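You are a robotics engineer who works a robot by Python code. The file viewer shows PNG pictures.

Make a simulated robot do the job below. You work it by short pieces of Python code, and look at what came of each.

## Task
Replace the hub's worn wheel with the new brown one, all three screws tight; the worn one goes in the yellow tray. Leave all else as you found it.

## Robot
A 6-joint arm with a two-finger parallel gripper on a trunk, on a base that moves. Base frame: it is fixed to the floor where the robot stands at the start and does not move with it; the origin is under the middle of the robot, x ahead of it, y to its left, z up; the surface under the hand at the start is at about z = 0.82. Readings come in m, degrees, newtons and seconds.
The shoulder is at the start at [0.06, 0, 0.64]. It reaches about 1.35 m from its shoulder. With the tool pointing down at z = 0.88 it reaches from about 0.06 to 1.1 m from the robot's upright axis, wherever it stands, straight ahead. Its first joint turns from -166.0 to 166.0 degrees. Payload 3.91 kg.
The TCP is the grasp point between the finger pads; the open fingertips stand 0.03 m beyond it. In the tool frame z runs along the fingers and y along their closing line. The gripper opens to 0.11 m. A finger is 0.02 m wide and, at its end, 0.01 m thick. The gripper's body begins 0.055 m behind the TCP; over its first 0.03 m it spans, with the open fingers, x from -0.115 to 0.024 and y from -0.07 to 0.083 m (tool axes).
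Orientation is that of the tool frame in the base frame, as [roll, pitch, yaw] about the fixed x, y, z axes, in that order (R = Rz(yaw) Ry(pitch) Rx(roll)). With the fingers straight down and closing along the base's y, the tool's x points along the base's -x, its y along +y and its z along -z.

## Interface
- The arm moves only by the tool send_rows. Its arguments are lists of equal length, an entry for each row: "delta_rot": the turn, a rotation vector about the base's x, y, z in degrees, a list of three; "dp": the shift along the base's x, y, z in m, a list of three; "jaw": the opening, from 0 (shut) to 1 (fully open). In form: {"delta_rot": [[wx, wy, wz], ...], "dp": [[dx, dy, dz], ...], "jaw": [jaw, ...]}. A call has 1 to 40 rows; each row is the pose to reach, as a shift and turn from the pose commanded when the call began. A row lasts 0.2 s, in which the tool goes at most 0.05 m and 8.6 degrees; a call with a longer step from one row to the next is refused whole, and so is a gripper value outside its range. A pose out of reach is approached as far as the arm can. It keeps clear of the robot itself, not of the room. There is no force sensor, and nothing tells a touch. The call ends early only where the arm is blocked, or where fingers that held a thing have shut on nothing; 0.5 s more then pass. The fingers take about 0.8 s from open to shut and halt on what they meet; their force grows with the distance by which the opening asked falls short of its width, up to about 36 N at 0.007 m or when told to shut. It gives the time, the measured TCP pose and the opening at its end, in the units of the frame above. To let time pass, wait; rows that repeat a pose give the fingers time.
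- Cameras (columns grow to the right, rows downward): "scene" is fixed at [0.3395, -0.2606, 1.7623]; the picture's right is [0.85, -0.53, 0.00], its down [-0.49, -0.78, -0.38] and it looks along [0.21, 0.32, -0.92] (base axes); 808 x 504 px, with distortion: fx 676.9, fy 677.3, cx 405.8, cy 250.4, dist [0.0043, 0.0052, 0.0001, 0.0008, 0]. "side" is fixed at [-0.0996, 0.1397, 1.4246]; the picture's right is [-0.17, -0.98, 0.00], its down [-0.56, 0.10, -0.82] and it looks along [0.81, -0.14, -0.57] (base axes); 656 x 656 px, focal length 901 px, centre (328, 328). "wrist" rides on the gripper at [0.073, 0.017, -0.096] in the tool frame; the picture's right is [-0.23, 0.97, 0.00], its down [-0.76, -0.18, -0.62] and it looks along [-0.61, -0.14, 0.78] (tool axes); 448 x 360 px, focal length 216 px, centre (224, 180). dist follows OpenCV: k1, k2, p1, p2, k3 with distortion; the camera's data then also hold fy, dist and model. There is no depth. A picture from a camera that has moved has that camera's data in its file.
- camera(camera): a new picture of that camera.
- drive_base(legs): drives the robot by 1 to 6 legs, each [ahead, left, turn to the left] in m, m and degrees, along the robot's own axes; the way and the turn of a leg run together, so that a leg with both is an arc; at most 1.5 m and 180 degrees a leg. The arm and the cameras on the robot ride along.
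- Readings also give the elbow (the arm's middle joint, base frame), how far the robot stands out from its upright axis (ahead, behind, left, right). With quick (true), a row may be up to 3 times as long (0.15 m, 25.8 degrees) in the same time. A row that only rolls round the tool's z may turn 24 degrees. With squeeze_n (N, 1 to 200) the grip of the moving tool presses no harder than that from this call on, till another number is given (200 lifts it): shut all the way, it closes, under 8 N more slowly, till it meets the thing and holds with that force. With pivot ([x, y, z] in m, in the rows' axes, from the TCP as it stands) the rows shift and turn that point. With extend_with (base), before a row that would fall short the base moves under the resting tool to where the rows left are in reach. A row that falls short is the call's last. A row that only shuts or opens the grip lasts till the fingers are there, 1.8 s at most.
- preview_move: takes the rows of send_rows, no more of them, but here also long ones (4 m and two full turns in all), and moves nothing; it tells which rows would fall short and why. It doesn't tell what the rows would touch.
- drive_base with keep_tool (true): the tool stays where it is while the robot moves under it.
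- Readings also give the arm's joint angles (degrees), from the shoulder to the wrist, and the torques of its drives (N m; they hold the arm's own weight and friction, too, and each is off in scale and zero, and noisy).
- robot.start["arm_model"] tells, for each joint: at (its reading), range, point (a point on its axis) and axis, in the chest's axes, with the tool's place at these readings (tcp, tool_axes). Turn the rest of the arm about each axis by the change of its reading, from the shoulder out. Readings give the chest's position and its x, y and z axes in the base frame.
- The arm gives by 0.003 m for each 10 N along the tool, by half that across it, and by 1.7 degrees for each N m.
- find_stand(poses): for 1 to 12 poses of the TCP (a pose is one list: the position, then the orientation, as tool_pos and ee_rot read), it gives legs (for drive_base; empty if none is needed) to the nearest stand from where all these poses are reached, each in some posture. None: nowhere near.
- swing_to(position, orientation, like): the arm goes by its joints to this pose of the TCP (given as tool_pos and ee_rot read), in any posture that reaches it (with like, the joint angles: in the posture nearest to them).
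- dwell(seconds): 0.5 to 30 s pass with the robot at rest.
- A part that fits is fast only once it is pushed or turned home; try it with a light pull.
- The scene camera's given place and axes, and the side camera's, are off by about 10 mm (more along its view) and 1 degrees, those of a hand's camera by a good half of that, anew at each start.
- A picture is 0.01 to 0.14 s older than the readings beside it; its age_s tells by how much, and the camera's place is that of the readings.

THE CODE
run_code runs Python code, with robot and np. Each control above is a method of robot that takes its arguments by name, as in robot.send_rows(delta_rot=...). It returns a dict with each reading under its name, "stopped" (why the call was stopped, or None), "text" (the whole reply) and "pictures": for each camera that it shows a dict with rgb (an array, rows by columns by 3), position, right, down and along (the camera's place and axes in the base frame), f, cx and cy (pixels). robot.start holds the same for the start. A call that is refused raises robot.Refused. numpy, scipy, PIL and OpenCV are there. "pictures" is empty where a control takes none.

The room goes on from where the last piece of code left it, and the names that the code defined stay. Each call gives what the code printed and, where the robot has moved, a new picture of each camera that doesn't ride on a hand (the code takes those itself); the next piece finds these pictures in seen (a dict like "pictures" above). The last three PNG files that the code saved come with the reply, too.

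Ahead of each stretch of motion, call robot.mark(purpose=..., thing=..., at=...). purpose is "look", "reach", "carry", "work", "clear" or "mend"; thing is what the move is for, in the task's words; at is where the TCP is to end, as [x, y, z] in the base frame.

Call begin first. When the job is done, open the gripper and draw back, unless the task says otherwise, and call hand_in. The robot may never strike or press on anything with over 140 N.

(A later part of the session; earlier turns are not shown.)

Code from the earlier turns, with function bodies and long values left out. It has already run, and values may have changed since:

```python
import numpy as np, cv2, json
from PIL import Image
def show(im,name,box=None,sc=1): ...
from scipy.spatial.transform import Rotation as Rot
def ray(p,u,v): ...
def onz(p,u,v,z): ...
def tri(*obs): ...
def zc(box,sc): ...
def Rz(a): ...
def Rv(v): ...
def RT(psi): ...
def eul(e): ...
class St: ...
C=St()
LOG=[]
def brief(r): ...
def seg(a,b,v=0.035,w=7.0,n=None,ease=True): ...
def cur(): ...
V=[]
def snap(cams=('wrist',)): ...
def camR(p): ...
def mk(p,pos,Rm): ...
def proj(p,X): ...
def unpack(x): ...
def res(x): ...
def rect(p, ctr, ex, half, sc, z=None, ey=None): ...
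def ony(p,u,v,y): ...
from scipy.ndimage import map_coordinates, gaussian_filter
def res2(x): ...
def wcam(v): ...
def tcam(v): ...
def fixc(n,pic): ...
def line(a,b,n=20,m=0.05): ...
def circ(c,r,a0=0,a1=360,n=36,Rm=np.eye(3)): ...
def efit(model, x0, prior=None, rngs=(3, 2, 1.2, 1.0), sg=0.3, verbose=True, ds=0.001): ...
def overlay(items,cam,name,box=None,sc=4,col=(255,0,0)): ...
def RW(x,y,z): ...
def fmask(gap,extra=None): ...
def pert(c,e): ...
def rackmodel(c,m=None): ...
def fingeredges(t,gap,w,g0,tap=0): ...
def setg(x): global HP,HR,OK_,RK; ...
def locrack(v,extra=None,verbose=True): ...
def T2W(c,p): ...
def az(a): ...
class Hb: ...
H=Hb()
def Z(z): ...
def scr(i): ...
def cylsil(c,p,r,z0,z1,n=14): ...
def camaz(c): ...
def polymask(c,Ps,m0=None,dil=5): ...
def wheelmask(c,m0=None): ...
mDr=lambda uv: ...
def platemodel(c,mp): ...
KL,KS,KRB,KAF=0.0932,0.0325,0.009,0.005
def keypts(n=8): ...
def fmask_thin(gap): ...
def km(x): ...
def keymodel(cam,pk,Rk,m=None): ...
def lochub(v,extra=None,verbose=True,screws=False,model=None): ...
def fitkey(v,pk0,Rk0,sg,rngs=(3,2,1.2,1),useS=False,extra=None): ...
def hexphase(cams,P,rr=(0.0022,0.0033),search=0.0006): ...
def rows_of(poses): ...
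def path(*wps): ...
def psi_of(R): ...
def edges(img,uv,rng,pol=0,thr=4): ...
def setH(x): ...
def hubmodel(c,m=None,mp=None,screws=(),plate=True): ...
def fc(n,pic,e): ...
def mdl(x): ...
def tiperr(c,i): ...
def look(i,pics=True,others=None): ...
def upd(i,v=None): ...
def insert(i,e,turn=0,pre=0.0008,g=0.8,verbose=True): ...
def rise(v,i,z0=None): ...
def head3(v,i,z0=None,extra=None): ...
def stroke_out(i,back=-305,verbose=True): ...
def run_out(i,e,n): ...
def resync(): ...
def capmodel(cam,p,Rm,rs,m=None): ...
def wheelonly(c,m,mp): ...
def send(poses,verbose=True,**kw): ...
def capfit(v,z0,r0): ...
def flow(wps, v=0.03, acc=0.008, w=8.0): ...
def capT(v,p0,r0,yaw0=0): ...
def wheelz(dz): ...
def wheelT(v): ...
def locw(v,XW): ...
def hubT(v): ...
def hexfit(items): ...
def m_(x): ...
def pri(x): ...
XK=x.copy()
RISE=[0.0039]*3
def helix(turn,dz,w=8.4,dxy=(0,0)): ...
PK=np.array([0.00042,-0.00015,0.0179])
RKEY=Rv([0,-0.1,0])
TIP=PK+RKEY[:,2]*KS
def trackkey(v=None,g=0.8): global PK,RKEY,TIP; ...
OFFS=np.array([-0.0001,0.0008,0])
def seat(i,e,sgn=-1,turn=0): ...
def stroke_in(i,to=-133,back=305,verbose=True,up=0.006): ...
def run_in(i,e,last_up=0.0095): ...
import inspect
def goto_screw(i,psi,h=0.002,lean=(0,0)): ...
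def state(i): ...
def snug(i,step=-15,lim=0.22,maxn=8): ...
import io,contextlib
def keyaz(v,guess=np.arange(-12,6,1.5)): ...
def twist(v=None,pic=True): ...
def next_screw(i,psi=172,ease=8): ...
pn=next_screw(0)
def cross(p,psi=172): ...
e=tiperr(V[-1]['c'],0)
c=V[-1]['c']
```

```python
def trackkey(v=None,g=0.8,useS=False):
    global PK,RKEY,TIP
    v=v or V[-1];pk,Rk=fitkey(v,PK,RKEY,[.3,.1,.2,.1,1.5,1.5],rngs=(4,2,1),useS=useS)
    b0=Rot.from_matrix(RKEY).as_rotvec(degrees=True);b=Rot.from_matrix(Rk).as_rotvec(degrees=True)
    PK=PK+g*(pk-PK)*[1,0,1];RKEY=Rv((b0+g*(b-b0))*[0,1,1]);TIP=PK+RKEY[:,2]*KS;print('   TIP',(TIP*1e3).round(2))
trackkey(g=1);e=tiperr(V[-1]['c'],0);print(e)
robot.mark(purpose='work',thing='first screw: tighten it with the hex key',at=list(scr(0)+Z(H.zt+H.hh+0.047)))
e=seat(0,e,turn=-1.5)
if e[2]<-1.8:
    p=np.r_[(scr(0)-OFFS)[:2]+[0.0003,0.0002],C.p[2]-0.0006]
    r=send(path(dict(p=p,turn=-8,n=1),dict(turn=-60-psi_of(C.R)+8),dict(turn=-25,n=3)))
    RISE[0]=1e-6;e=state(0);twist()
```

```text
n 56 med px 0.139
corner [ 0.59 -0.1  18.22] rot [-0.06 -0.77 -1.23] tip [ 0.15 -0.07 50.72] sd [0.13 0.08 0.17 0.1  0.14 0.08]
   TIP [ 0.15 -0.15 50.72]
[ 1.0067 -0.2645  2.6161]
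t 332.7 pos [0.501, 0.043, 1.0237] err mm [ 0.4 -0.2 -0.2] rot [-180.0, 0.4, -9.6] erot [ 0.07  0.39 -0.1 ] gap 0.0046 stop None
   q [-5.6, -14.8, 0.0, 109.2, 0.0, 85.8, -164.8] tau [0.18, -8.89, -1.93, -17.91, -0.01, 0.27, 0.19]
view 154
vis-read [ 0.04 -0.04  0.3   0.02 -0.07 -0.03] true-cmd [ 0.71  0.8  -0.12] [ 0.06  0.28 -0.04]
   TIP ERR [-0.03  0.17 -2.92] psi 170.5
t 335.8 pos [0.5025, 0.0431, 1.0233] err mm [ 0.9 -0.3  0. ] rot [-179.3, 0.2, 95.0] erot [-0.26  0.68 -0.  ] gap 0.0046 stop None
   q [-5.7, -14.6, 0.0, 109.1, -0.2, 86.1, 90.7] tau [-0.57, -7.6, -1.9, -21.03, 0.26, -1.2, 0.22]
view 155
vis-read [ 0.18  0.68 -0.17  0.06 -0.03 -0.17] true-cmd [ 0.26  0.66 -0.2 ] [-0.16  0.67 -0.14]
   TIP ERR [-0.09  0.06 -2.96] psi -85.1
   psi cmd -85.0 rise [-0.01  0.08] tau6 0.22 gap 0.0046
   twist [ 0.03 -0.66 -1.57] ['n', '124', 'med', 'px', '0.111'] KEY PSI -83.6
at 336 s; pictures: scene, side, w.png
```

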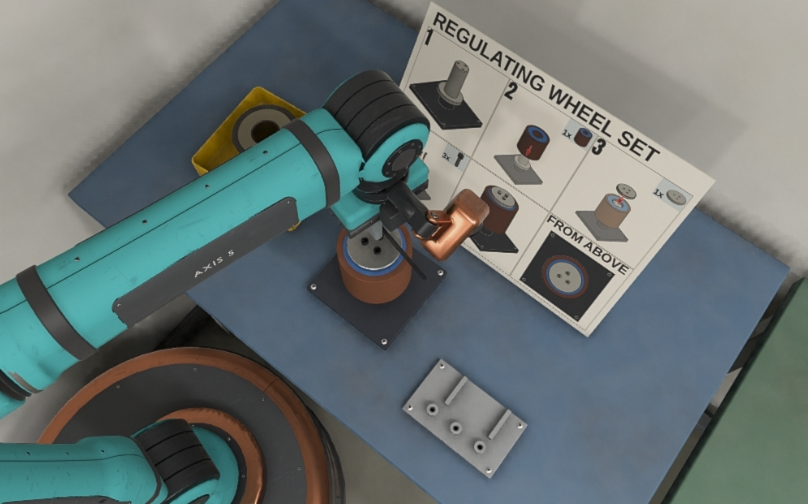

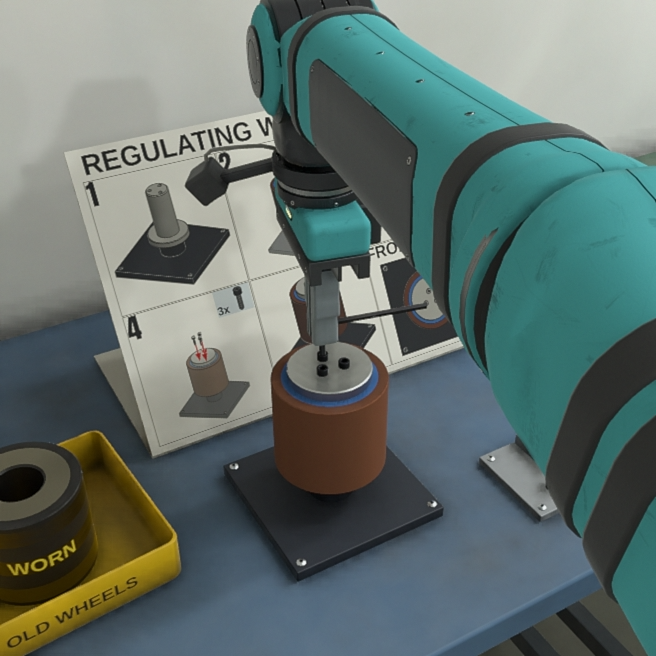

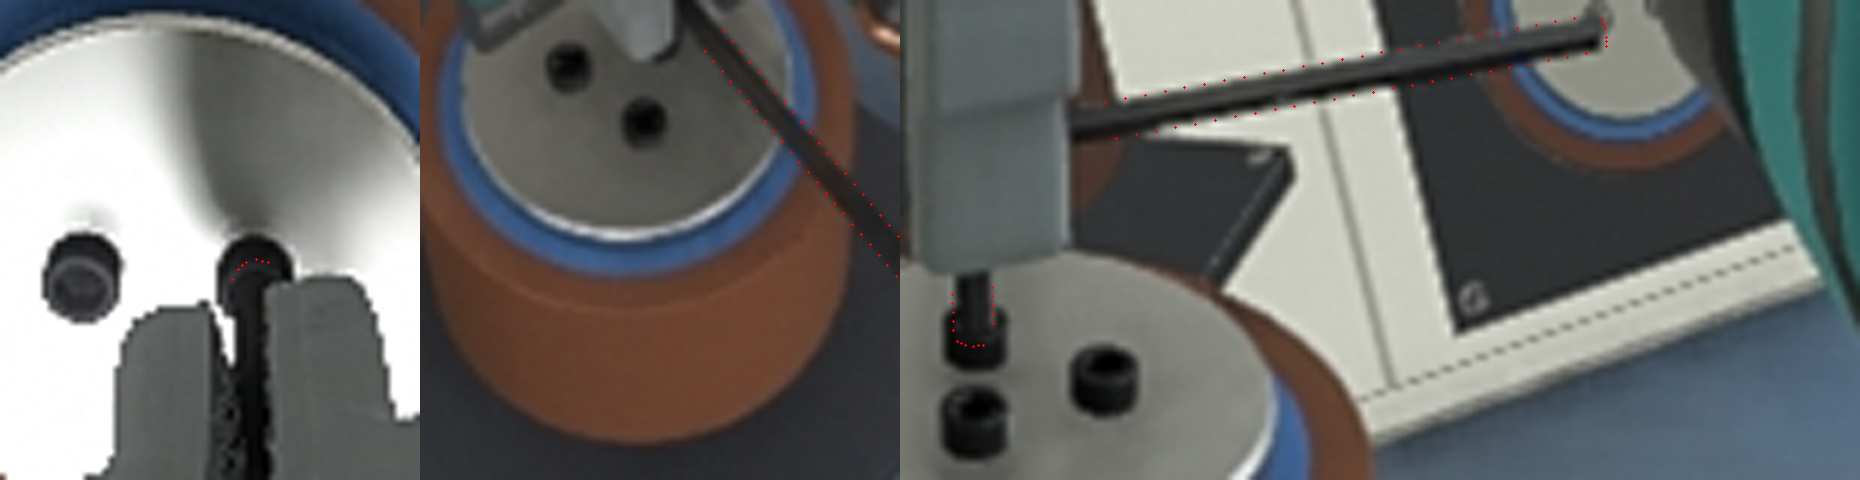

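```python
r=send(path(dict(turn=-20,n=4)));e=state(0);twist()
if r['joint torques'][6]<0.5 and r['finger_gap']<0.005:
    r=send(path(dict(turn=-8,n=2)));e=state(0);twist()
Z2=scr(2)+Z(H.zt+H.hh)
print(hexfit([(V[k]['c'],Z2) for k in range(155,len(V))]))
```

```text
t 337.0 pos [0.5022, 0.0431, 1.0234] err mm [ 0.6 -0.3  0.1] rot [-179.5, 0.2, 75.1] erot [-0.06  0.53  0.1 ] gap 0.0045 stop None
   q [-5.7, -14.7, 0.0, 109.2, -0.1, 85.9, 110.6] tau [-0.56, -7.54, -1.77, -20.36, 0.31, -1.16, 0.41]
view 156
vis-read [-0.19  1.   -0.05 -0.12 -0.18 -0.01] true-cmd [-0.14  0.95  0.27] [-0.19  0.35  0.15]
   TIP ERR [-0.15  0.36 -2.5 ] psi -104.8
   psi cmd -105.0 rise [-0.01  0.11] tau6 0.41 gap 0.0045
   twist [ 0.16  0.03 -5.08] ['n', '122', 'med', 'px', '0.126'] KEY PSI -99.8
t 337.8 pos [0.5024, 0.043, 1.0234] err mm [ 0.8 -0.4  0.1] rot [-179.4, 0.2, 67.5] erot [0.05 0.63 0.5 ] gap 0.0048 stop None
   q [-5.6, -14.6, 0.0, 109.1, 0.1, 86.1, 118.1] tau [0.34, -6.23, -2.07, -19.24, 0.63, -1.54, 0.38]
view 157
vis-read [ 0.43  0.99  0.58 -0.1  -0.21  0.  ] true-cmd [0.06 0.78 0.15] [0.01 0.49 0.47]
   TIP ERR [-0.04  0.38 -2.61] psi -112.5
   psi cmd -113.0 rise [-0.05  0.12] tau6 0.38 gap 0.0048
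   twist [-0.01 -0.28 -5.79] ['n', '103', 'med', 'px', '0.145'] KEY PSI -106.7
[(51, np.float64(0.0)), (15, np.float64(0.6)), (36, np.float64(2.5))]
34.01153609174993
at 338 s; pictures: scene, side, w.png
```

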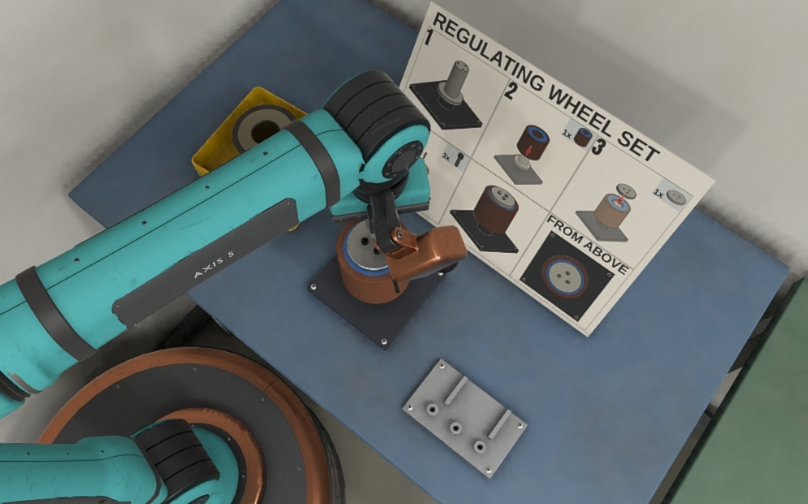

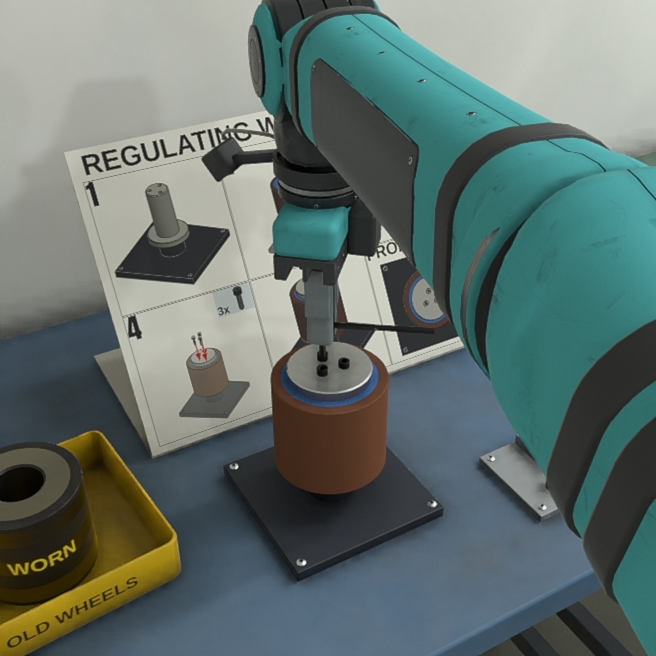

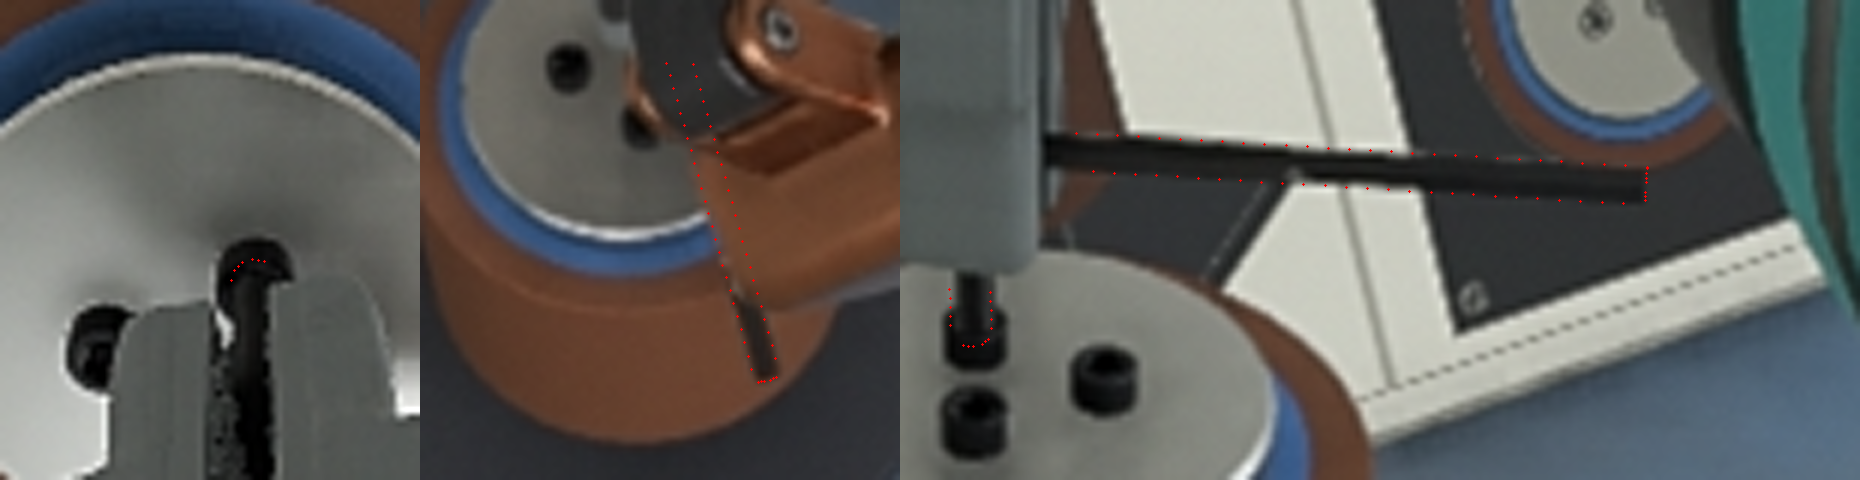

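```python
def avgpic(cam,n=12):
    ps=[robot.camera(camera=cam)['pictures'][cam] for _ in range(n)];d=dict(ps[0]);d['rgb']=np.mean([p['rgb'].astype(float) for p in ps],0)
    print('noise',np.std(ps[0]['rgb'].astype(float)-ps[1]['rgb']));return d
def rect(c,P,half=0.007,n=280,lo=0,hi=70):
    u=np.linspace(-half,half,n);X,Y=np.meshgrid(u,-u);Q=P+np.c_[X.ravel(),Y.ravel(),0*X.ravel()]
    uv=proj(c,Q);g=map_coordinates(c['rgb'].astype(float).mean(2),[uv[:,1],uv[:,0]],order=3).reshape(n,n)
    return np.clip((g-lo)/(hi-lo)*255,0,255).astype(np.uint8)
sd=avgpic('side',6);cd=fixc('D',sd);c0=fixc('D',robot.start['pictures']['side'])
Z1=scr(1)+Z(H.zt+H.hh+RISE[1])
row1=[rect(c0,Z2),rect(cd,Z2),rect(fixc('D',V[153]['side']),Z2),rect(c0,scr(1)+Z(H.zt+H.hh)),rect(cd,Z1)]
row2=[rect(V[k]['c'],Z2,hi=110 if k==155 else 70) for k in (153,154,155,156,157)]
Image.fromarray(np.vstack([np.hstack(row1),np.hstack(row2)])).save('h.png')
print(hexfit([(V[k]['c'],Z2) for k in (153,154)]))
print(hexfit([(c0,Z2)]),hexfit([(cd,Z2)]),hexfit([(cd,Z1)]))
```

```text
noise 1.0815764738869842
[(12, np.float64(0.8)), (30, np.float64(1.9))]
25.554171360635294
[(42, np.float64(0.3))]
[(42, np.float64(0.3))]
[(23, np.float64(0.5))]
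42.08589842973357 42.39108997893385 23.045697030251887
at 338 s; pictures: h.png
```

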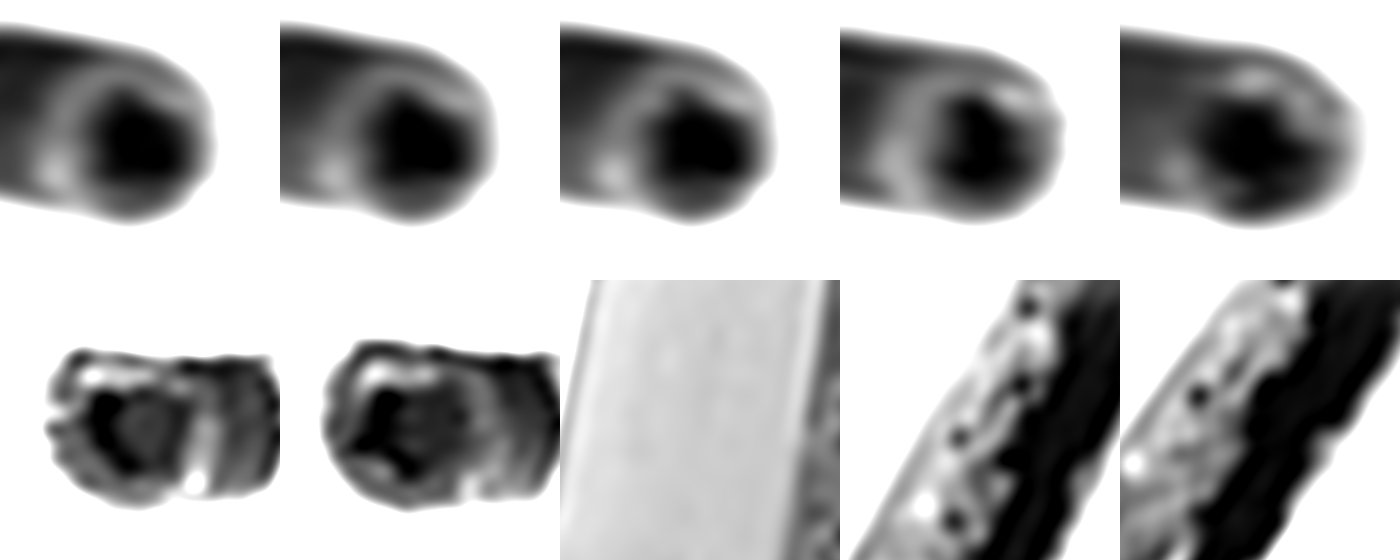

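```python
r=send(path(dict(turn=8,n=2)));e=state(0);twist()
a=robot.start['pictures']['side']['rgb'][354:373,335:354].astype(float).mean(2);b=sd['rgb'][354:373,335:354].mean(2)
print(a[3:12,3:16].round().astype(int));print(b[3:12,3:16].round().astype(int))
```

```text
t 338.5 pos [0.5026, 0.0433, 1.0234] err mm [ 1.  -0.1  0.1] rot [-179.5, 0.1, 74.3] erot [ 0.04  0.51 -0.7 ] gap 0.0041 stop None
   q [-5.6, -14.6, 0.0, 109.1, 0.1, 86.0, 111.3] tau [0.76, -6.71, -1.92, -18.82, -0.5, -0.77, 0.21]
view 158
vis-read [ 0.41  0.66 -0.   -0.14 -0.17 -0.07] true-cmd [0.22 1.11 0.23] [-0.04  0.4  -0.73]
   TIP ERR [ 0.17  0.66 -2.53] psi -105.7
   psi cmd -105.0 rise [-0.04  0.13] tau6 0.21 gap 0.0041
   twist [ 0.06 -0.67 -1.05] ['n', '125', 'med', 'px', '0.138'] KEY PSI -104.7
[[130 133 131 110  98  89  87  93 123 134 135 134 130]
 [130 107  74  54  46  36  32  35  56  77 111 132 130]
 [115  63  38  41  19   7   2   3  16  27  60 109 130]
 [ 81  34  32  29   6   0   0   0   9  20  30  79 130]
 [ 67  29  32  16   5   1   1   4   9  26  36  77 130]
 [ 64  22  31  31  24  18  19  27  31  39  50  80 126]
 [ 61  12  17  27  32  34  34  40  50  50  40  78 126]
 [ 62  11   7  12  16  18  23  27  28  27  32  79 126]
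 [ 61  13   7   9   9  10  14  17  19  19  31  80 124]]
[[122 125 123 105  93  86  83  91 116 128 128 126 124]
 [122 100  69  53  43  35  29  34  54  75 107 124 124]
 [108  59  39  43  20   6   1   3  20  29  57 102 123]
 [ 76  32  34  31   7   0   0   0  10  19  30  77 124]
 [ 60  25  32  16   3   0   1   3   7  22  37  80 123]
 [ 60  20  29  27  22  15  16  24  28  36  53  85 121]
 [ 59  13  14  22  26  29  31  36  46  49  45  82 120]
 [ 56  10   8  11  14  18  23  28  30  31  33  75 119]
 [ 57  11   7   9   9  12  16  20  23  25  33  75 119]]
at 338 s; pictures: scene, side, w.png
```

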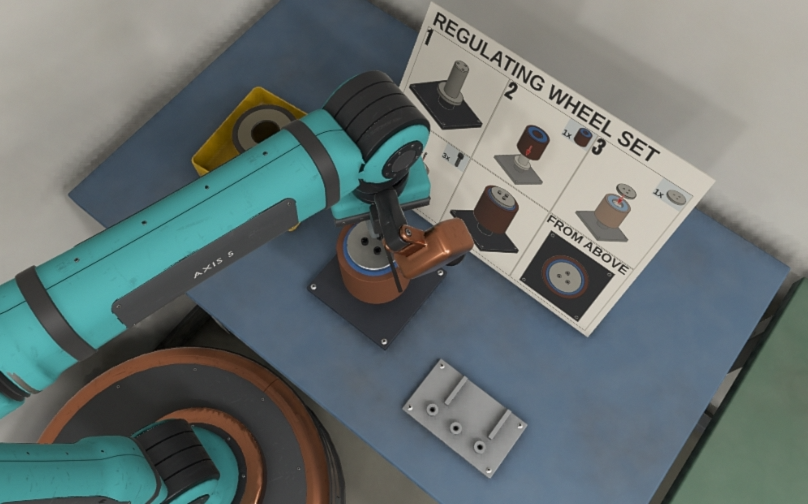

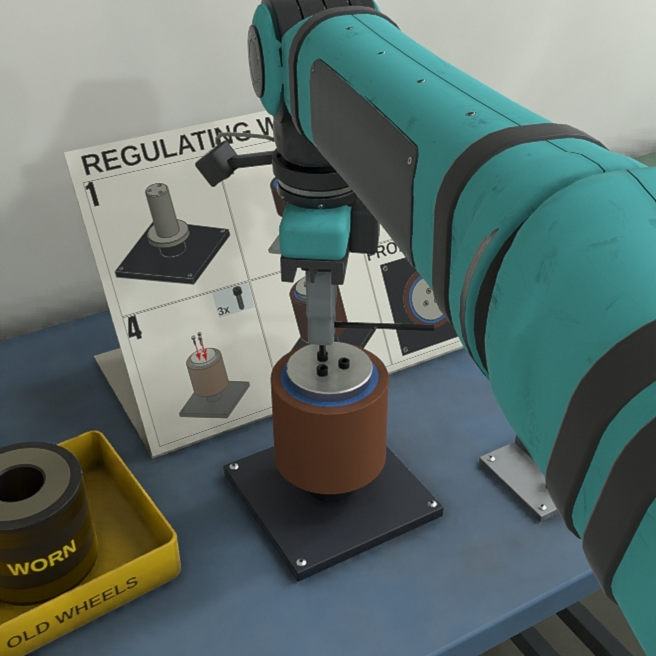

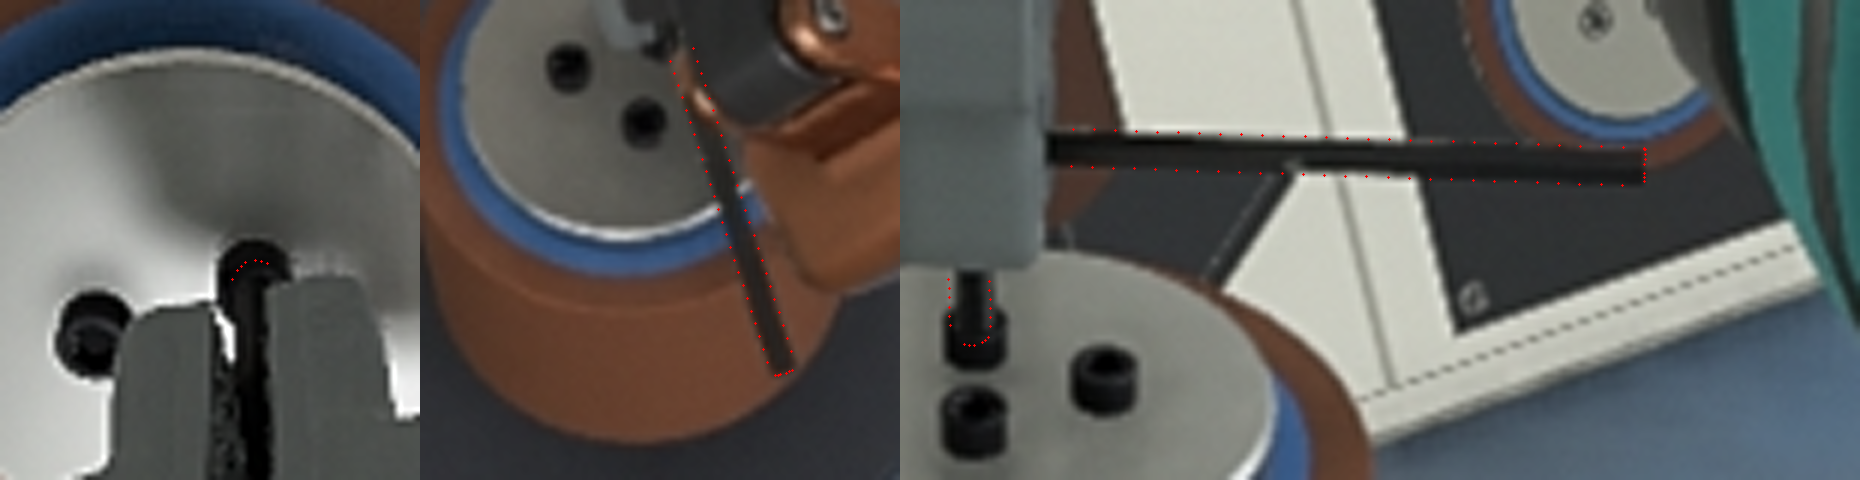

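```python
r=send(path(dict(turn=-8,n=1),dict(turn=-9,n=3)));e=state(0);tw=twist()
```

```text
t 339.6 pos [0.5027, 0.0436, 1.0234] err mm [1.1 0.2 0.1] rot [-179.6, 0.5, 58.3] erot [-0.21  0.6   0.3 ] gap 0.0056 stop None
   q [-5.8, -14.6, 0.0, 109.1, -0.2, 86.0, 127.4] tau [-0.12, -8.74, -1.95, -17.82, 0.07, 0.18, 0.47]
view 159
vis-read [-0.29  0.32  0.38 -0.13 -0.1   0.01] true-cmd [ 0.46  1.2  -0.08] [-0.32  0.51  0.35]
   TIP ERR [ 0.36  0.52 -2.85] psi -121.6
   psi cmd -122.0 rise [-0.07  0.13] tau6 0.47 gap 0.0056
   twist [  0.02  -0.17 -10.84] ['n', '79', 'med', 'px', '0.161'] KEY PSI -110.8
at 340 s; pictures: scene, side, w.png
```

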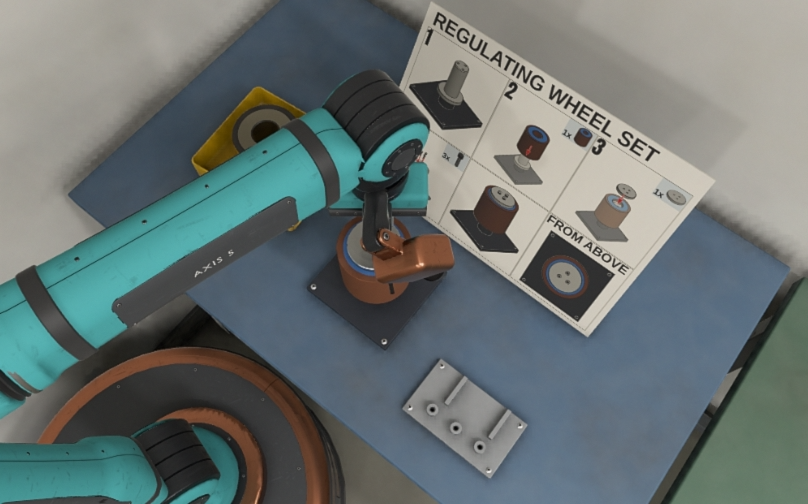

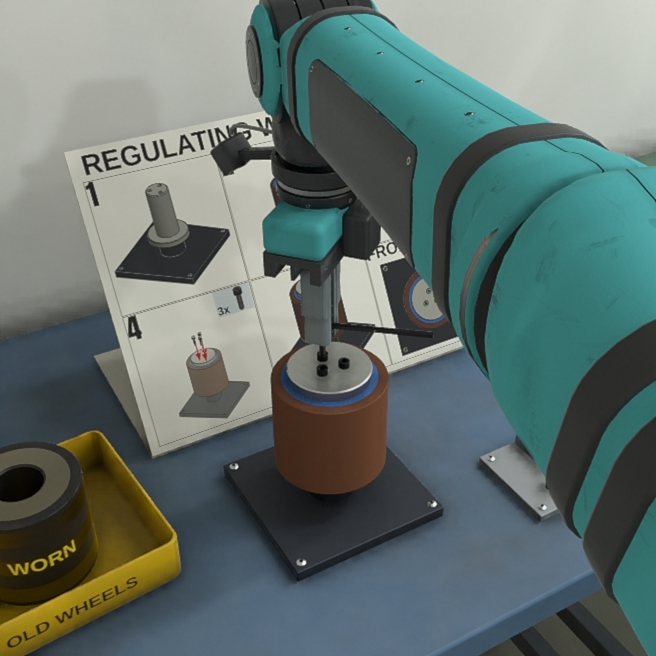

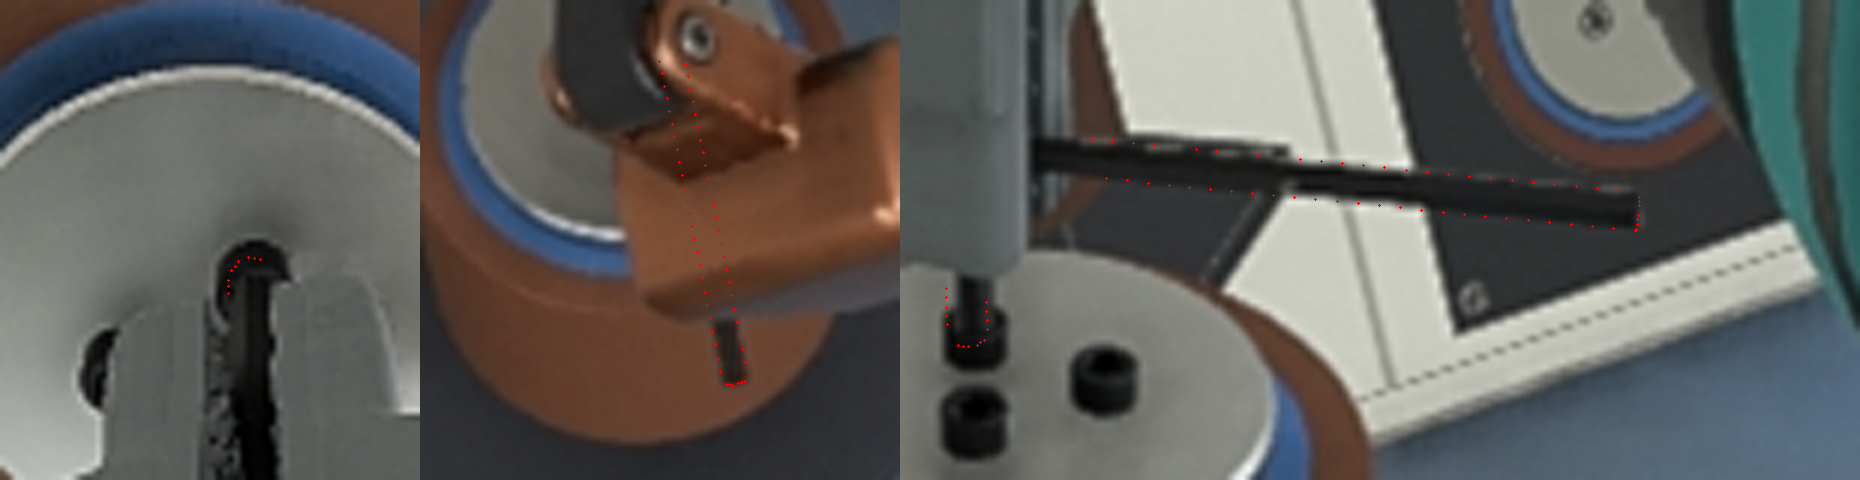

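```python
pk=PK.copy()+[0,0,-0.002];Rk=np.eye(3)
for k in list(range(16,36))+[43,44,45,46,47,55]:
    v=V[k]
    if 'c' not in v: print(k,'no c');continue
    with contextlib.redirect_stdout(io.StringIO()) as f:
        pk,Rk2=fitkey(v,pk*[1,0,1]+[0,-0.00015,0],Rk,[1,.1,1,.2,3,3],rngs=(5,3,2,1),useS=True)
    t=Rot.from_matrix(Rk2).as_rotvec(degrees=True);Rk=Rv([0,t[1],0])
    print(k,'scene' in v,round(psi_of(v['R']),1),v['gap'],f.getvalue().replace('\n',' '))
```

```text
16 True -159.8 0.004 n 104 med px 0.119 corner [-0.33 -0.16 17.99] rot [ 0.04 -0.42  0.09] tip [-0.57 -0.18 50.49] sd [0.14 0.07 0.21 0.18 0.18 0.09] 
17 False -159.7 0.004 n 61 med px 0.063 corner [-0.42 -0.15 17.89] rot [ 0.05 -0.53  0.25] tip [-0.72 -0.18 50.39] sd [0.21 0.09 0.23 0.19 0.16 0.11] 
18 False -159.7 0.004 n 63 med px 0.123 corner [ 0.04 -0.16 17.19] rot [ 0.02 -0.04  0.13] tip [ 0.01 -0.17 49.69] sd [0.26 0.1  0.26 0.19 0.17 0.13] 
19 False -144.9 0.004 n 65 med px 0.132 corner [ 2.28 -0.12 17.72] rot [ 0.05  1.81 -1.47] tip [ 3.3  -0.16 50.21] sd [0.12 0.09 0.24 0.19 0.23 0.15] 
20 False -130.1 0.004 n 68 med px 0.141 corner [ 1.78 -0.14 17.64] rot [ 0.11  2.94 -3.02] tip [ 3.44 -0.25 50.1 ] sd [0.1  0.09 0.19 0.19 0.24 0.24] 
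21 False -100.2 0.004 n 54 med px 0.16 corner [ 2.12 -0.17 17.64] rot [ 0.12  2.53 -3.03] tip [ 3.55 -0.28 50.11] sd [0.69 0.09 0.18 0.19 1.28 1.8 ] 
22 False -9.9 0.004 n 23 med px 0.126 corner [ 1.95 -0.2  20.15] rot [ 0.13  0.75 -0.76] tip [ 2.37 -0.27 52.65] sd [0.87 0.08 0.32 0.18 1.56 2.44] 
23 False 169.8 0.004 n 56 med px 0.116 corner [ 2.46 -0.15 20.22] rot [ 0.04 -0.32  0.03] tip [ 2.28 -0.17 52.72] sd [0.16 0.08 0.7  0.17 0.48 0.08] 
24 False -129.9 0.004 n 72 med px 0.162 corner [ 2.17 -0.2  17.79] rot [ 0.17  4.22 -5.27] tip [ 4.55 -0.41 50.2 ] sd [0.09 0.1  0.18 0.2  0.23 0.26] 
25 False -134.9 0.004 n 33 med px 0.296 corner [ 1.88 -0.15 13.62] rot [0.02 6.57 0.49] tip [ 5.6  -0.14 45.91] sd [0.71 0.09 0.22 0.19 1.34 1.45] 
26 False -132.9 0.004 n 75 med px 0.241 corner [ 3.75 -0.22 18.11] rot [ 0.61  5.58 -7.26] tip [ 6.89 -0.76 50.46] sd [0.1  0.1  0.19 0.2  0.23 0.26] 
27 False -133.0 0.004 n 44 med px 0.125 corner [ 4.15 -0.18 23.76] rot [ 0.21  3.46 -3.84] tip [ 6.11 -0.36 56.2 ] sd [0.6  0.1  0.23 0.2  1.62 1.96] 
28 False -132.7 0.004 n 46 med px 0.116 corner [ 4.41 -0.16 24.23] rot [ 0.04  2.06 -2.49] tip [ 5.58 -0.21 56.71] sd [0.25 0.08 0.23 0.18 0.58 0.71] 
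29 False -133.0 0.004 n 41 med px 0.12 corner [ 4.96 -0.17 24.21] rot [ 0.06  1.49 -1.29] tip [ 5.81 -0.21 56.7 ] sd [0.25 0.09 0.22 0.19 0.49 0.6 ] 
30 False -132.8 0.004 n 44 med px 0.136 corner [ 4.51 -0.11 24.39] rot [-0.07  2.27 -2.17] tip [ 5.8  -0.1  56.87] sd [0.3  0.09 0.22 0.19 0.74 0.9 ] 
31 False -132.6 0.004 n 45 med px 0.109 corner [ 6.58 -0.16 24.44] rot [ 0.1   4.08 -4.49] tip [ 8.89 -0.3  56.86] sd [0.36 0.08 0.25 0.19 0.72 0.86] 
32 False -132.8 0.004 n 49 med px 0.173 corner [ 6.37 -0.15 24.36] rot [ 0.14  4.37 -4.84] tip [ 8.83 -0.33 56.77] sd [0.69 0.08 0.26 0.19 1.38 1.7 ] 
33 False -159.8 0.004 n 43 med px 0.152 corner [11.37 -0.2  26.69] rot [ 0.05  1.86 -0.87] tip [12.42 -0.23 59.18] sd [0.34 0.1  0.42 0.2  0.26 0.16] 
34 False -159.8 0.004 n 46 med px 0.137 corner [13.52 -0.17 27.54] rot [ 0.03  0.66 -0.43] tip [13.9  -0.19 60.04] sd [0.61 0.1  0.38 0.2  0.35 0.27] 
35 False -132.6 0.004 n 39 med px 0.181 corner [13.32 -0.12 24.95] rot [-0.06 -0.53  0.77] tip [13.02 -0.08 57.44] sd [0.25 0.09 0.38 0.2  0.37 0.41] 
43 False -143.9 0.004 n 53 med px 0.158 corner [ 9.97 -0.14 25.47] rot [-0.11 -3.4   3.58] tip [ 8.04 -0.14 57.92] sd [0.23 0.08 0.33 0.2  0.28 0.22] 
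44 False -159.9 0.004 n 50 med px 0.126 corner [ 7.91 -0.14 17.95] rot [ 0.05 -3.83  2.59] tip [ 5.74 -0.22 50.37] sd [0.21 0.08 0.4  0.17 0.39 0.16] 
45 False -159.8 0.004 n 51 med px 0.239 corner [ 8.23 -0.29 17.01] rot [ 0.27 -4.94  3.78] tip [ 5.43 -0.54 49.39] sd [0.2  0.1  0.27 0.19 0.26 0.14] 
46 False -137.9 0.004 n 38 med px 0.2 corner [ 8.28 -0.19 13.77] rot [ 0.24 -5.35  4.48] tip [ 5.26 -0.44 46.12] sd [0.14 0.09 0.29 0.18 0.24 0.17] 
47 False -132.7 0.004 n 44 med px 0.302 corner [10.09 -0.27 12.37] rot [ 0.33 -3.35  3.18] tip [ 8.2  -0.51 44.81] sd [0.16 0.1  0.31 0.19 0.29 0.26] 
55 False 175.8 0.004 n 48 med px 0.202 corner [10.16 -0.29 12.67] rot [ 0.11 -1.27  0.47] tip [ 9.44 -0.35 45.17] sd [0.18 0.1  0.86 0.18 0.57 0.1 ]
at 340 s; pictures: none, as the robot has not moved
```

```python
import linecache
for k,(p,R,r) in enumerate(LOG):
    if p[1]<-0.05:
        print(k,round(r['clock'],1),p.round(4),'psi',round(psi_of(R),1),'tilt',Rot.from_matrix(RT(psi_of(R)).T@R).as_rotvec(degrees=True).round(1),r['tool_pos'],r['finger_gap'],r['joint torques'][3],r['joint angles'])
print(RW(0,0,0),RW(40,0,14),RW(-40,0,14),KS,KL)
```

```text
0 3.0 [ 0.495 -0.27   1.085] psi 65.0 tilt [ 0.  0. -0.] [0.4952, -0.2681, 1.0851] 0.1099 -19.19 [31.7, -8.2, 0.0, 96.9, 0.0, 91.1, -96.7]
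1 4.8 [ 0.485 -0.195  0.975] psi 117.0 tilt [0. 0. 0.] [0.4817, -0.192, 0.9751] 0.088 -19.45 [24.5, -12.7, 0.0, 112.5, -0.1, 80.2, -141.5]
2 6.3 [ 0.4973 -0.2115  0.8746] psi 117.7 tilt [0. 0. 0.] [0.4953, -0.2094, 0.8759] 0.0108 -18.39 [25.7, -8.8, 0.0, 119.6, 0.0, 69.6, -143.1]
3 7.1 [ 0.4953 -0.2112  0.8636] psi 117.7 tilt [0. 0. 0.] [0.4938, -0.2095, 0.8647] 0.0108 -18.13 [25.8, -8.6, 0.0, 120.5, -0.1, 68.4, -143.2]
4 8.6 [ 0.4949 -0.2111  0.8553] psi 117.7 tilt [0. 0. 0.] [0.4939, -0.2088, 0.858] 0.0049 -14.56 [25.7, -8.6, 0.0, 121.3, 0.0, 67.3, -143.5]
5 9.7 [ 0.4949 -0.2111  0.8853] psi 117.7 tilt [0. 0. 0.] [0.4934, -0.2091, 0.8865] 0.005 -18.63 [25.7, -9.4, 0.0, 119.0, 0.0, 70.5, -143.5]
54 139.2 [ 0.4705 -0.2055  0.8946] psi 110.0 tilt [ 0.  0. -0.] [0.4692, -0.2032, 0.894] 0.004 -18.38 [26.3, -12.1, 0.0, 120.4, -0.3, 71.7, -136.3]
55 140.4 [ 0.47   -0.2053  0.8776] psi 110.0 tilt [ 0.  0. -0.] [0.4677, -0.2031, 0.878] 0.004 -17.34 [26.6, -11.8, 0.0, 122.0, 0.2, 69.7, -136.8]
56 141.7 [ 0.47   -0.2053  0.9076] psi 110.0 tilt [ 0.  0. -0.] [0.4673, -0.2027, 0.9089] 0.028 -18.62 [26.6, -12.5, 0.0, 119.3, 0.1, 73.2, -136.7]
60 147.4 [ 0.5362 -0.347   0.8727] psi 50.0 tilt [0. 0. 0.] [0.4906, 0.0402, 1.0209] 0.0497 -18.84 [-5.4, -16.0, 0.0, 110.5, -0.1, 85.4, -44.5]
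70 162.1 [ 0.535  -0.345   0.8747] psi 50.0 tilt [0. 0. 0.] [0.5351, -0.3464, 0.8746] 0.0708 -20.08 [36.2, 0.9, 0.0, 109.8, 0.2, 69.3, -86.2]
71 163.3 [ 0.535  -0.345   0.8577] psi 50.0 tilt [0. 0. 0.] [0.535, -0.3439, 0.8565] 0.0708 -19.58 [36.1, 1.4, 0.0, 111.2, 0.2, 67.4, -86.2]
72 163.8 [ 0.535  -0.345   0.8532] psi 50.0 tilt [0. 0. 0.] [0.5351, -0.3438, 0.8565] 0.0708 -15.57 [36.1, 1.5, 0.0, 111.1, 0.2, 67.4, -86.2]
73 165.2 [ 0.535  -0.345   0.8832] psi 50.0 tilt [0. 0. 0.] [0.5347, -0.3449, 0.8825] 0.0933 -18.8 [36.1, 0.7, 0.0, 109.2, 0.3, 69.9, -86.2]
89 197.3 [ 0.5355 -0.3448  0.8743] psi 50.0 tilt [0. 0. 0.] [0.5361, -0.3432, 0.8745] 0.0899 -18.4 [35.9, 0.9, 0.0, 109.9, -0.2, 69.0, -85.6]
90 198.9 [ 0.5356 -0.3451  0.8548] psi 50.0 tilt [0. 0. 0.] [0.5359, -0.3442, 0.8542] 0.071 -17.81 [35.9, 1.6, 0.0, 111.3, -0.1, 67.1, -85.7]
91 200.1 [ 0.5356 -0.3451  0.8728] psi 50.0 tilt [0. 0. 0.] [0.5359, -0.3445, 0.873] 0.071 -20.31 [35.9, 1.1, 0.0, 109.9, -0.1, 69.0, -85.6]
96 211.9 [ 0.4662 -0.1966  0.8989] psi 110.0 tilt [ 0.   6.1 -0. ] [0.4679, -0.1958, 0.8982] 0.0193 -18.75 [24.0, -14.2, 0.0, 122.0, -4.5, 67.9, -132.3]
97 213.5 [ 0.4665 -0.1979  0.8792] psi 110.0 tilt [ 0.   6.1 -0. ] [0.4663, -0.1979, 0.8793] 0.0043 -17.97 [24.1, -13.6, 0.0, 123.6, -4.6, 65.8, -132.2]
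98 214.5 [ 0.4658 -0.1959  0.8991] psi 110.0 tilt [ 0.   6.1 -0. ] [0.465, -0.1961, 0.896] 0.0043 -19.43 [24.0, -14.3, 0.0, 122.1, -4.6, 68.0, -132.3]
[ 0.4694 -0.203   0.8269] [ 0.483  -0.2406  0.8409] [ 0.4557 -0.1654  0.8409] 0.0325 0.0932
at 340 s; pictures: none, as the robot has not moved
```

```python
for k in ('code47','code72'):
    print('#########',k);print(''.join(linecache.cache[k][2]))
print(XK,KRB)
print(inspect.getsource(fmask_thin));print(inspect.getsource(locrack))
show(robot.start['pictures']['scene']['rgb'],'a.png',(360,0,730,345),4)
```

```text
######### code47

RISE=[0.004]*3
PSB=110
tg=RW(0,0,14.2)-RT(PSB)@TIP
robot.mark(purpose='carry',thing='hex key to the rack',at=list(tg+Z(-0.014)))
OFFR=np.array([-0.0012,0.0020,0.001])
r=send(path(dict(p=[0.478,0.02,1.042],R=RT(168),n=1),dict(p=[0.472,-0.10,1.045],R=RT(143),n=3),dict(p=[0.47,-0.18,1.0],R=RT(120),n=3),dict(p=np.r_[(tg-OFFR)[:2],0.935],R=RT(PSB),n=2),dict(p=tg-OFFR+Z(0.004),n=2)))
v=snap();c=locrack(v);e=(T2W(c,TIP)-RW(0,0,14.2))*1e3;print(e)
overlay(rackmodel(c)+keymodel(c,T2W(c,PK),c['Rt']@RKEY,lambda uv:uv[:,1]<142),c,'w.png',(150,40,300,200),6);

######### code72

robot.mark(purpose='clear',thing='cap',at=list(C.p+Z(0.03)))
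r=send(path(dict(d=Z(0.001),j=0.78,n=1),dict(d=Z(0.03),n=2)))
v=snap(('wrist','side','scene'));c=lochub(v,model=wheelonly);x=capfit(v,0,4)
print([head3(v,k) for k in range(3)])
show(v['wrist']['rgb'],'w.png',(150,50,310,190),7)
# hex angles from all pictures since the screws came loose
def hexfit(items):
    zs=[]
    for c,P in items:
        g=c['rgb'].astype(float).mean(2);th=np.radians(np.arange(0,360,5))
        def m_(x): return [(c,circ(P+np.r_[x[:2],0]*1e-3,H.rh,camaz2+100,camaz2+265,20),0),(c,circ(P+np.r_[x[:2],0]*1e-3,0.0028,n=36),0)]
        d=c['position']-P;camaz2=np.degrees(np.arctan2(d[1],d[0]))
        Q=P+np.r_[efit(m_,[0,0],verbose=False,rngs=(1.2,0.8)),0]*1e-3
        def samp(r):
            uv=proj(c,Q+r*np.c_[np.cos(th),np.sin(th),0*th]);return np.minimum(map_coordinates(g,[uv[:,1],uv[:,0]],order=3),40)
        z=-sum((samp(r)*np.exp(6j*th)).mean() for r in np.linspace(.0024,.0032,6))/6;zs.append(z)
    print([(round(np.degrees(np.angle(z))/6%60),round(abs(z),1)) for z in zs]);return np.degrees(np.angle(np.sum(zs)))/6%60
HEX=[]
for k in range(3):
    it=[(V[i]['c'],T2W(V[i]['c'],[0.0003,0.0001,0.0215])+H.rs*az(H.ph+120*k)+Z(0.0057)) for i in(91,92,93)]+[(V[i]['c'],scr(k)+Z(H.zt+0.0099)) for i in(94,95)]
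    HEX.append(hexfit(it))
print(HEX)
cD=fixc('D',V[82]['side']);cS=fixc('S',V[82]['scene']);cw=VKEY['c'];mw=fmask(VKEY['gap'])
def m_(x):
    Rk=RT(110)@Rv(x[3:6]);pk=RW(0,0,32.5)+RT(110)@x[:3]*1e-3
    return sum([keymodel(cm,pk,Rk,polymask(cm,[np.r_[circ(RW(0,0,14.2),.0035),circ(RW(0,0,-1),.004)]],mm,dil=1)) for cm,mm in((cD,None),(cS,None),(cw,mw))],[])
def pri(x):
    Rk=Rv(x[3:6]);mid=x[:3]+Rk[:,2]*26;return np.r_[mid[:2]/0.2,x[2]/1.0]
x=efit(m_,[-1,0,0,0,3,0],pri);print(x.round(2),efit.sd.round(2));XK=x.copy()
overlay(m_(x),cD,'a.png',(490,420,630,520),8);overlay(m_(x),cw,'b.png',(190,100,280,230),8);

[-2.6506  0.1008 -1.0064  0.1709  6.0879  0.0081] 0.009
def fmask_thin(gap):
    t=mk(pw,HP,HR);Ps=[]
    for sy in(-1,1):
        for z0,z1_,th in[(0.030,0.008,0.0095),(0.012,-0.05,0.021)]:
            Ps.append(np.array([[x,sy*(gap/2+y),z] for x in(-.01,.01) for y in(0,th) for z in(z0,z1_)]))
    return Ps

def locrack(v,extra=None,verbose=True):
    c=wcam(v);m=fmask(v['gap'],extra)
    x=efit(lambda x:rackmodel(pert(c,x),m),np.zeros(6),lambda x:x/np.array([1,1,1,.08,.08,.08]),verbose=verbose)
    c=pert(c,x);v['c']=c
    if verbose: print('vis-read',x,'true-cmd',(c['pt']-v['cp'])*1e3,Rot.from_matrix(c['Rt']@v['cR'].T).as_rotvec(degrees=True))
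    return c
at 340 s; pictures: a.png
```

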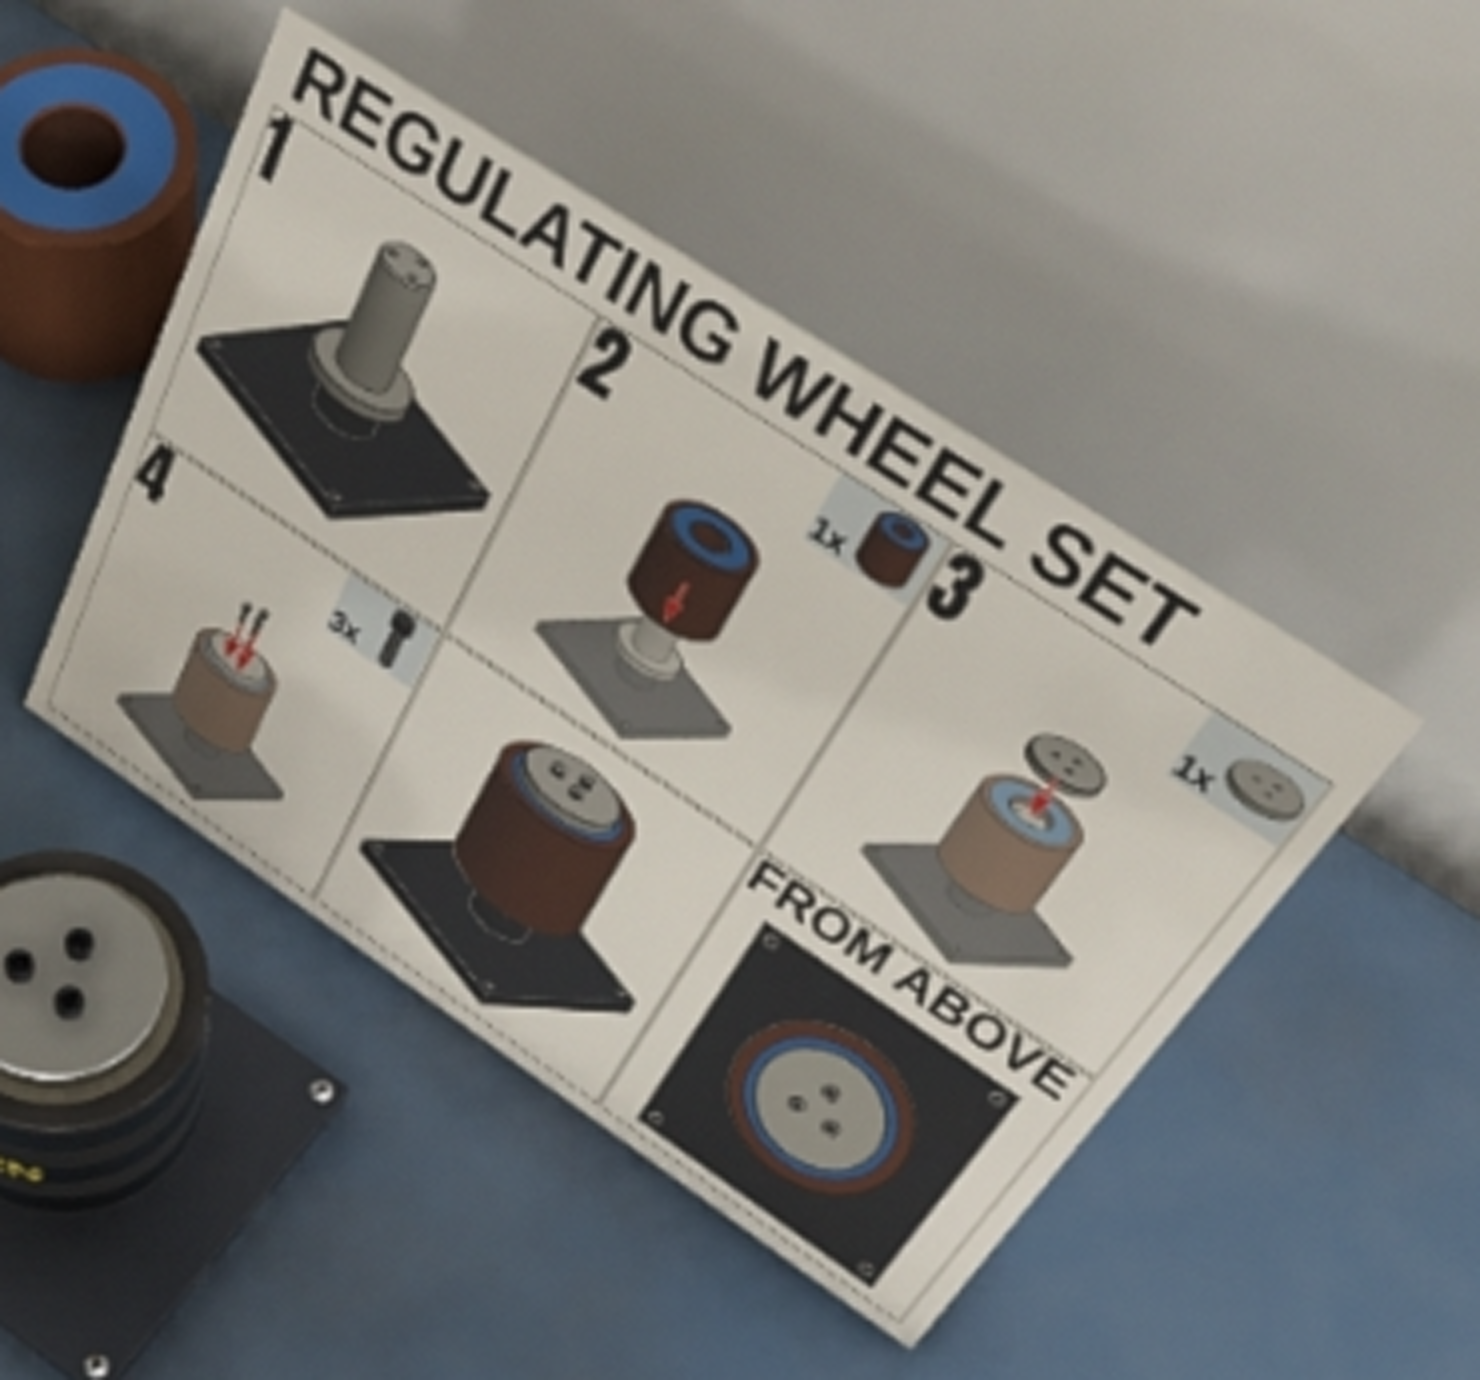

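```python
pn=next_screw(1,ease=14);e=state(0);twist()
if e[2]>1.5:
    r=cross(pn,171);e=look(1);trackkey(g=1);e=tiperr(V[-1]['c'],1);print(e)
    print([hexfit([(V[-1]['c'],scr(i)+Z(H.zt+H.hh))]) for i in (0,2)])
```

```text
t 340.8 pos [0.5022, 0.0452, 1.0292] err mm [ 0.6  1.8 -0.8] rot [-179.7, 0.1, 71.6] erot [-0.    0.32 -0.4 ] gap 0.0044 stop None
   q [-5.9, -14.7, 0.0, 108.6, -0.1, 86.3, 114.3] tau [1.11, -10.76, -1.89, -19.28, -0.25, 0.41, 0.13]
view 160
vis-read [ 1.12  0.52  0.26 -0.12 -0.26 -0.03] true-cmd [ 0.43  2.72 -0.39] [-0.14  0.03 -0.41]
   TIP ERR [0.71 2.19 3.61] psi -108.4
   psi cmd -108.0 rise [-0.05  0.14] tau6 0.13 gap 0.0044
   twist [ 0.12 -0.62 -1.98] ['n', '128', 'med', 'px', '0.15'] KEY PSI -106.4
t 344.0 pos [0.4819, 0.0472, 1.0304] err mm [1.7 0.6 0.4] rot [-179.4, 0.1, -9.4] erot [ 0.61  0.   -0.4 ] gap 0.0044 stop None
   q [-6.2, -16.8, 0.0, 110.1, 0.4, 86.7, -164.4] tau [0.19, -8.5, -1.91, -19.42, -0.23, 0.56, 0.2]
view 161
vis-read [ 0.28 -0.58  0.05 -0.07  0.05 -0.05] true-cmd [1.03 0.68 0.22] [ 0.43  0.05 -0.43]
   TIP ERR [0.69 0.26 3.72] psi 170.6
n 47 med px 0.181
corner [-0.25 -0.1  18.25] rot [-0.03 -1.07 -1.24] tip [-0.86 -0.08 50.75] sd [0.19 0.09 0.2  0.1  0.18 0.09]
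   TIP [-0.86 -0.14 50.75]
[-0.3083  0.4217  3.6982]
[(18, np.float64(0.7))]
[(22, np.float64(1.2))]
[np.float64(18.0989580349062), np.float64(21.753171160067286)]
at 344 s; pictures: scene, side, w.png
```

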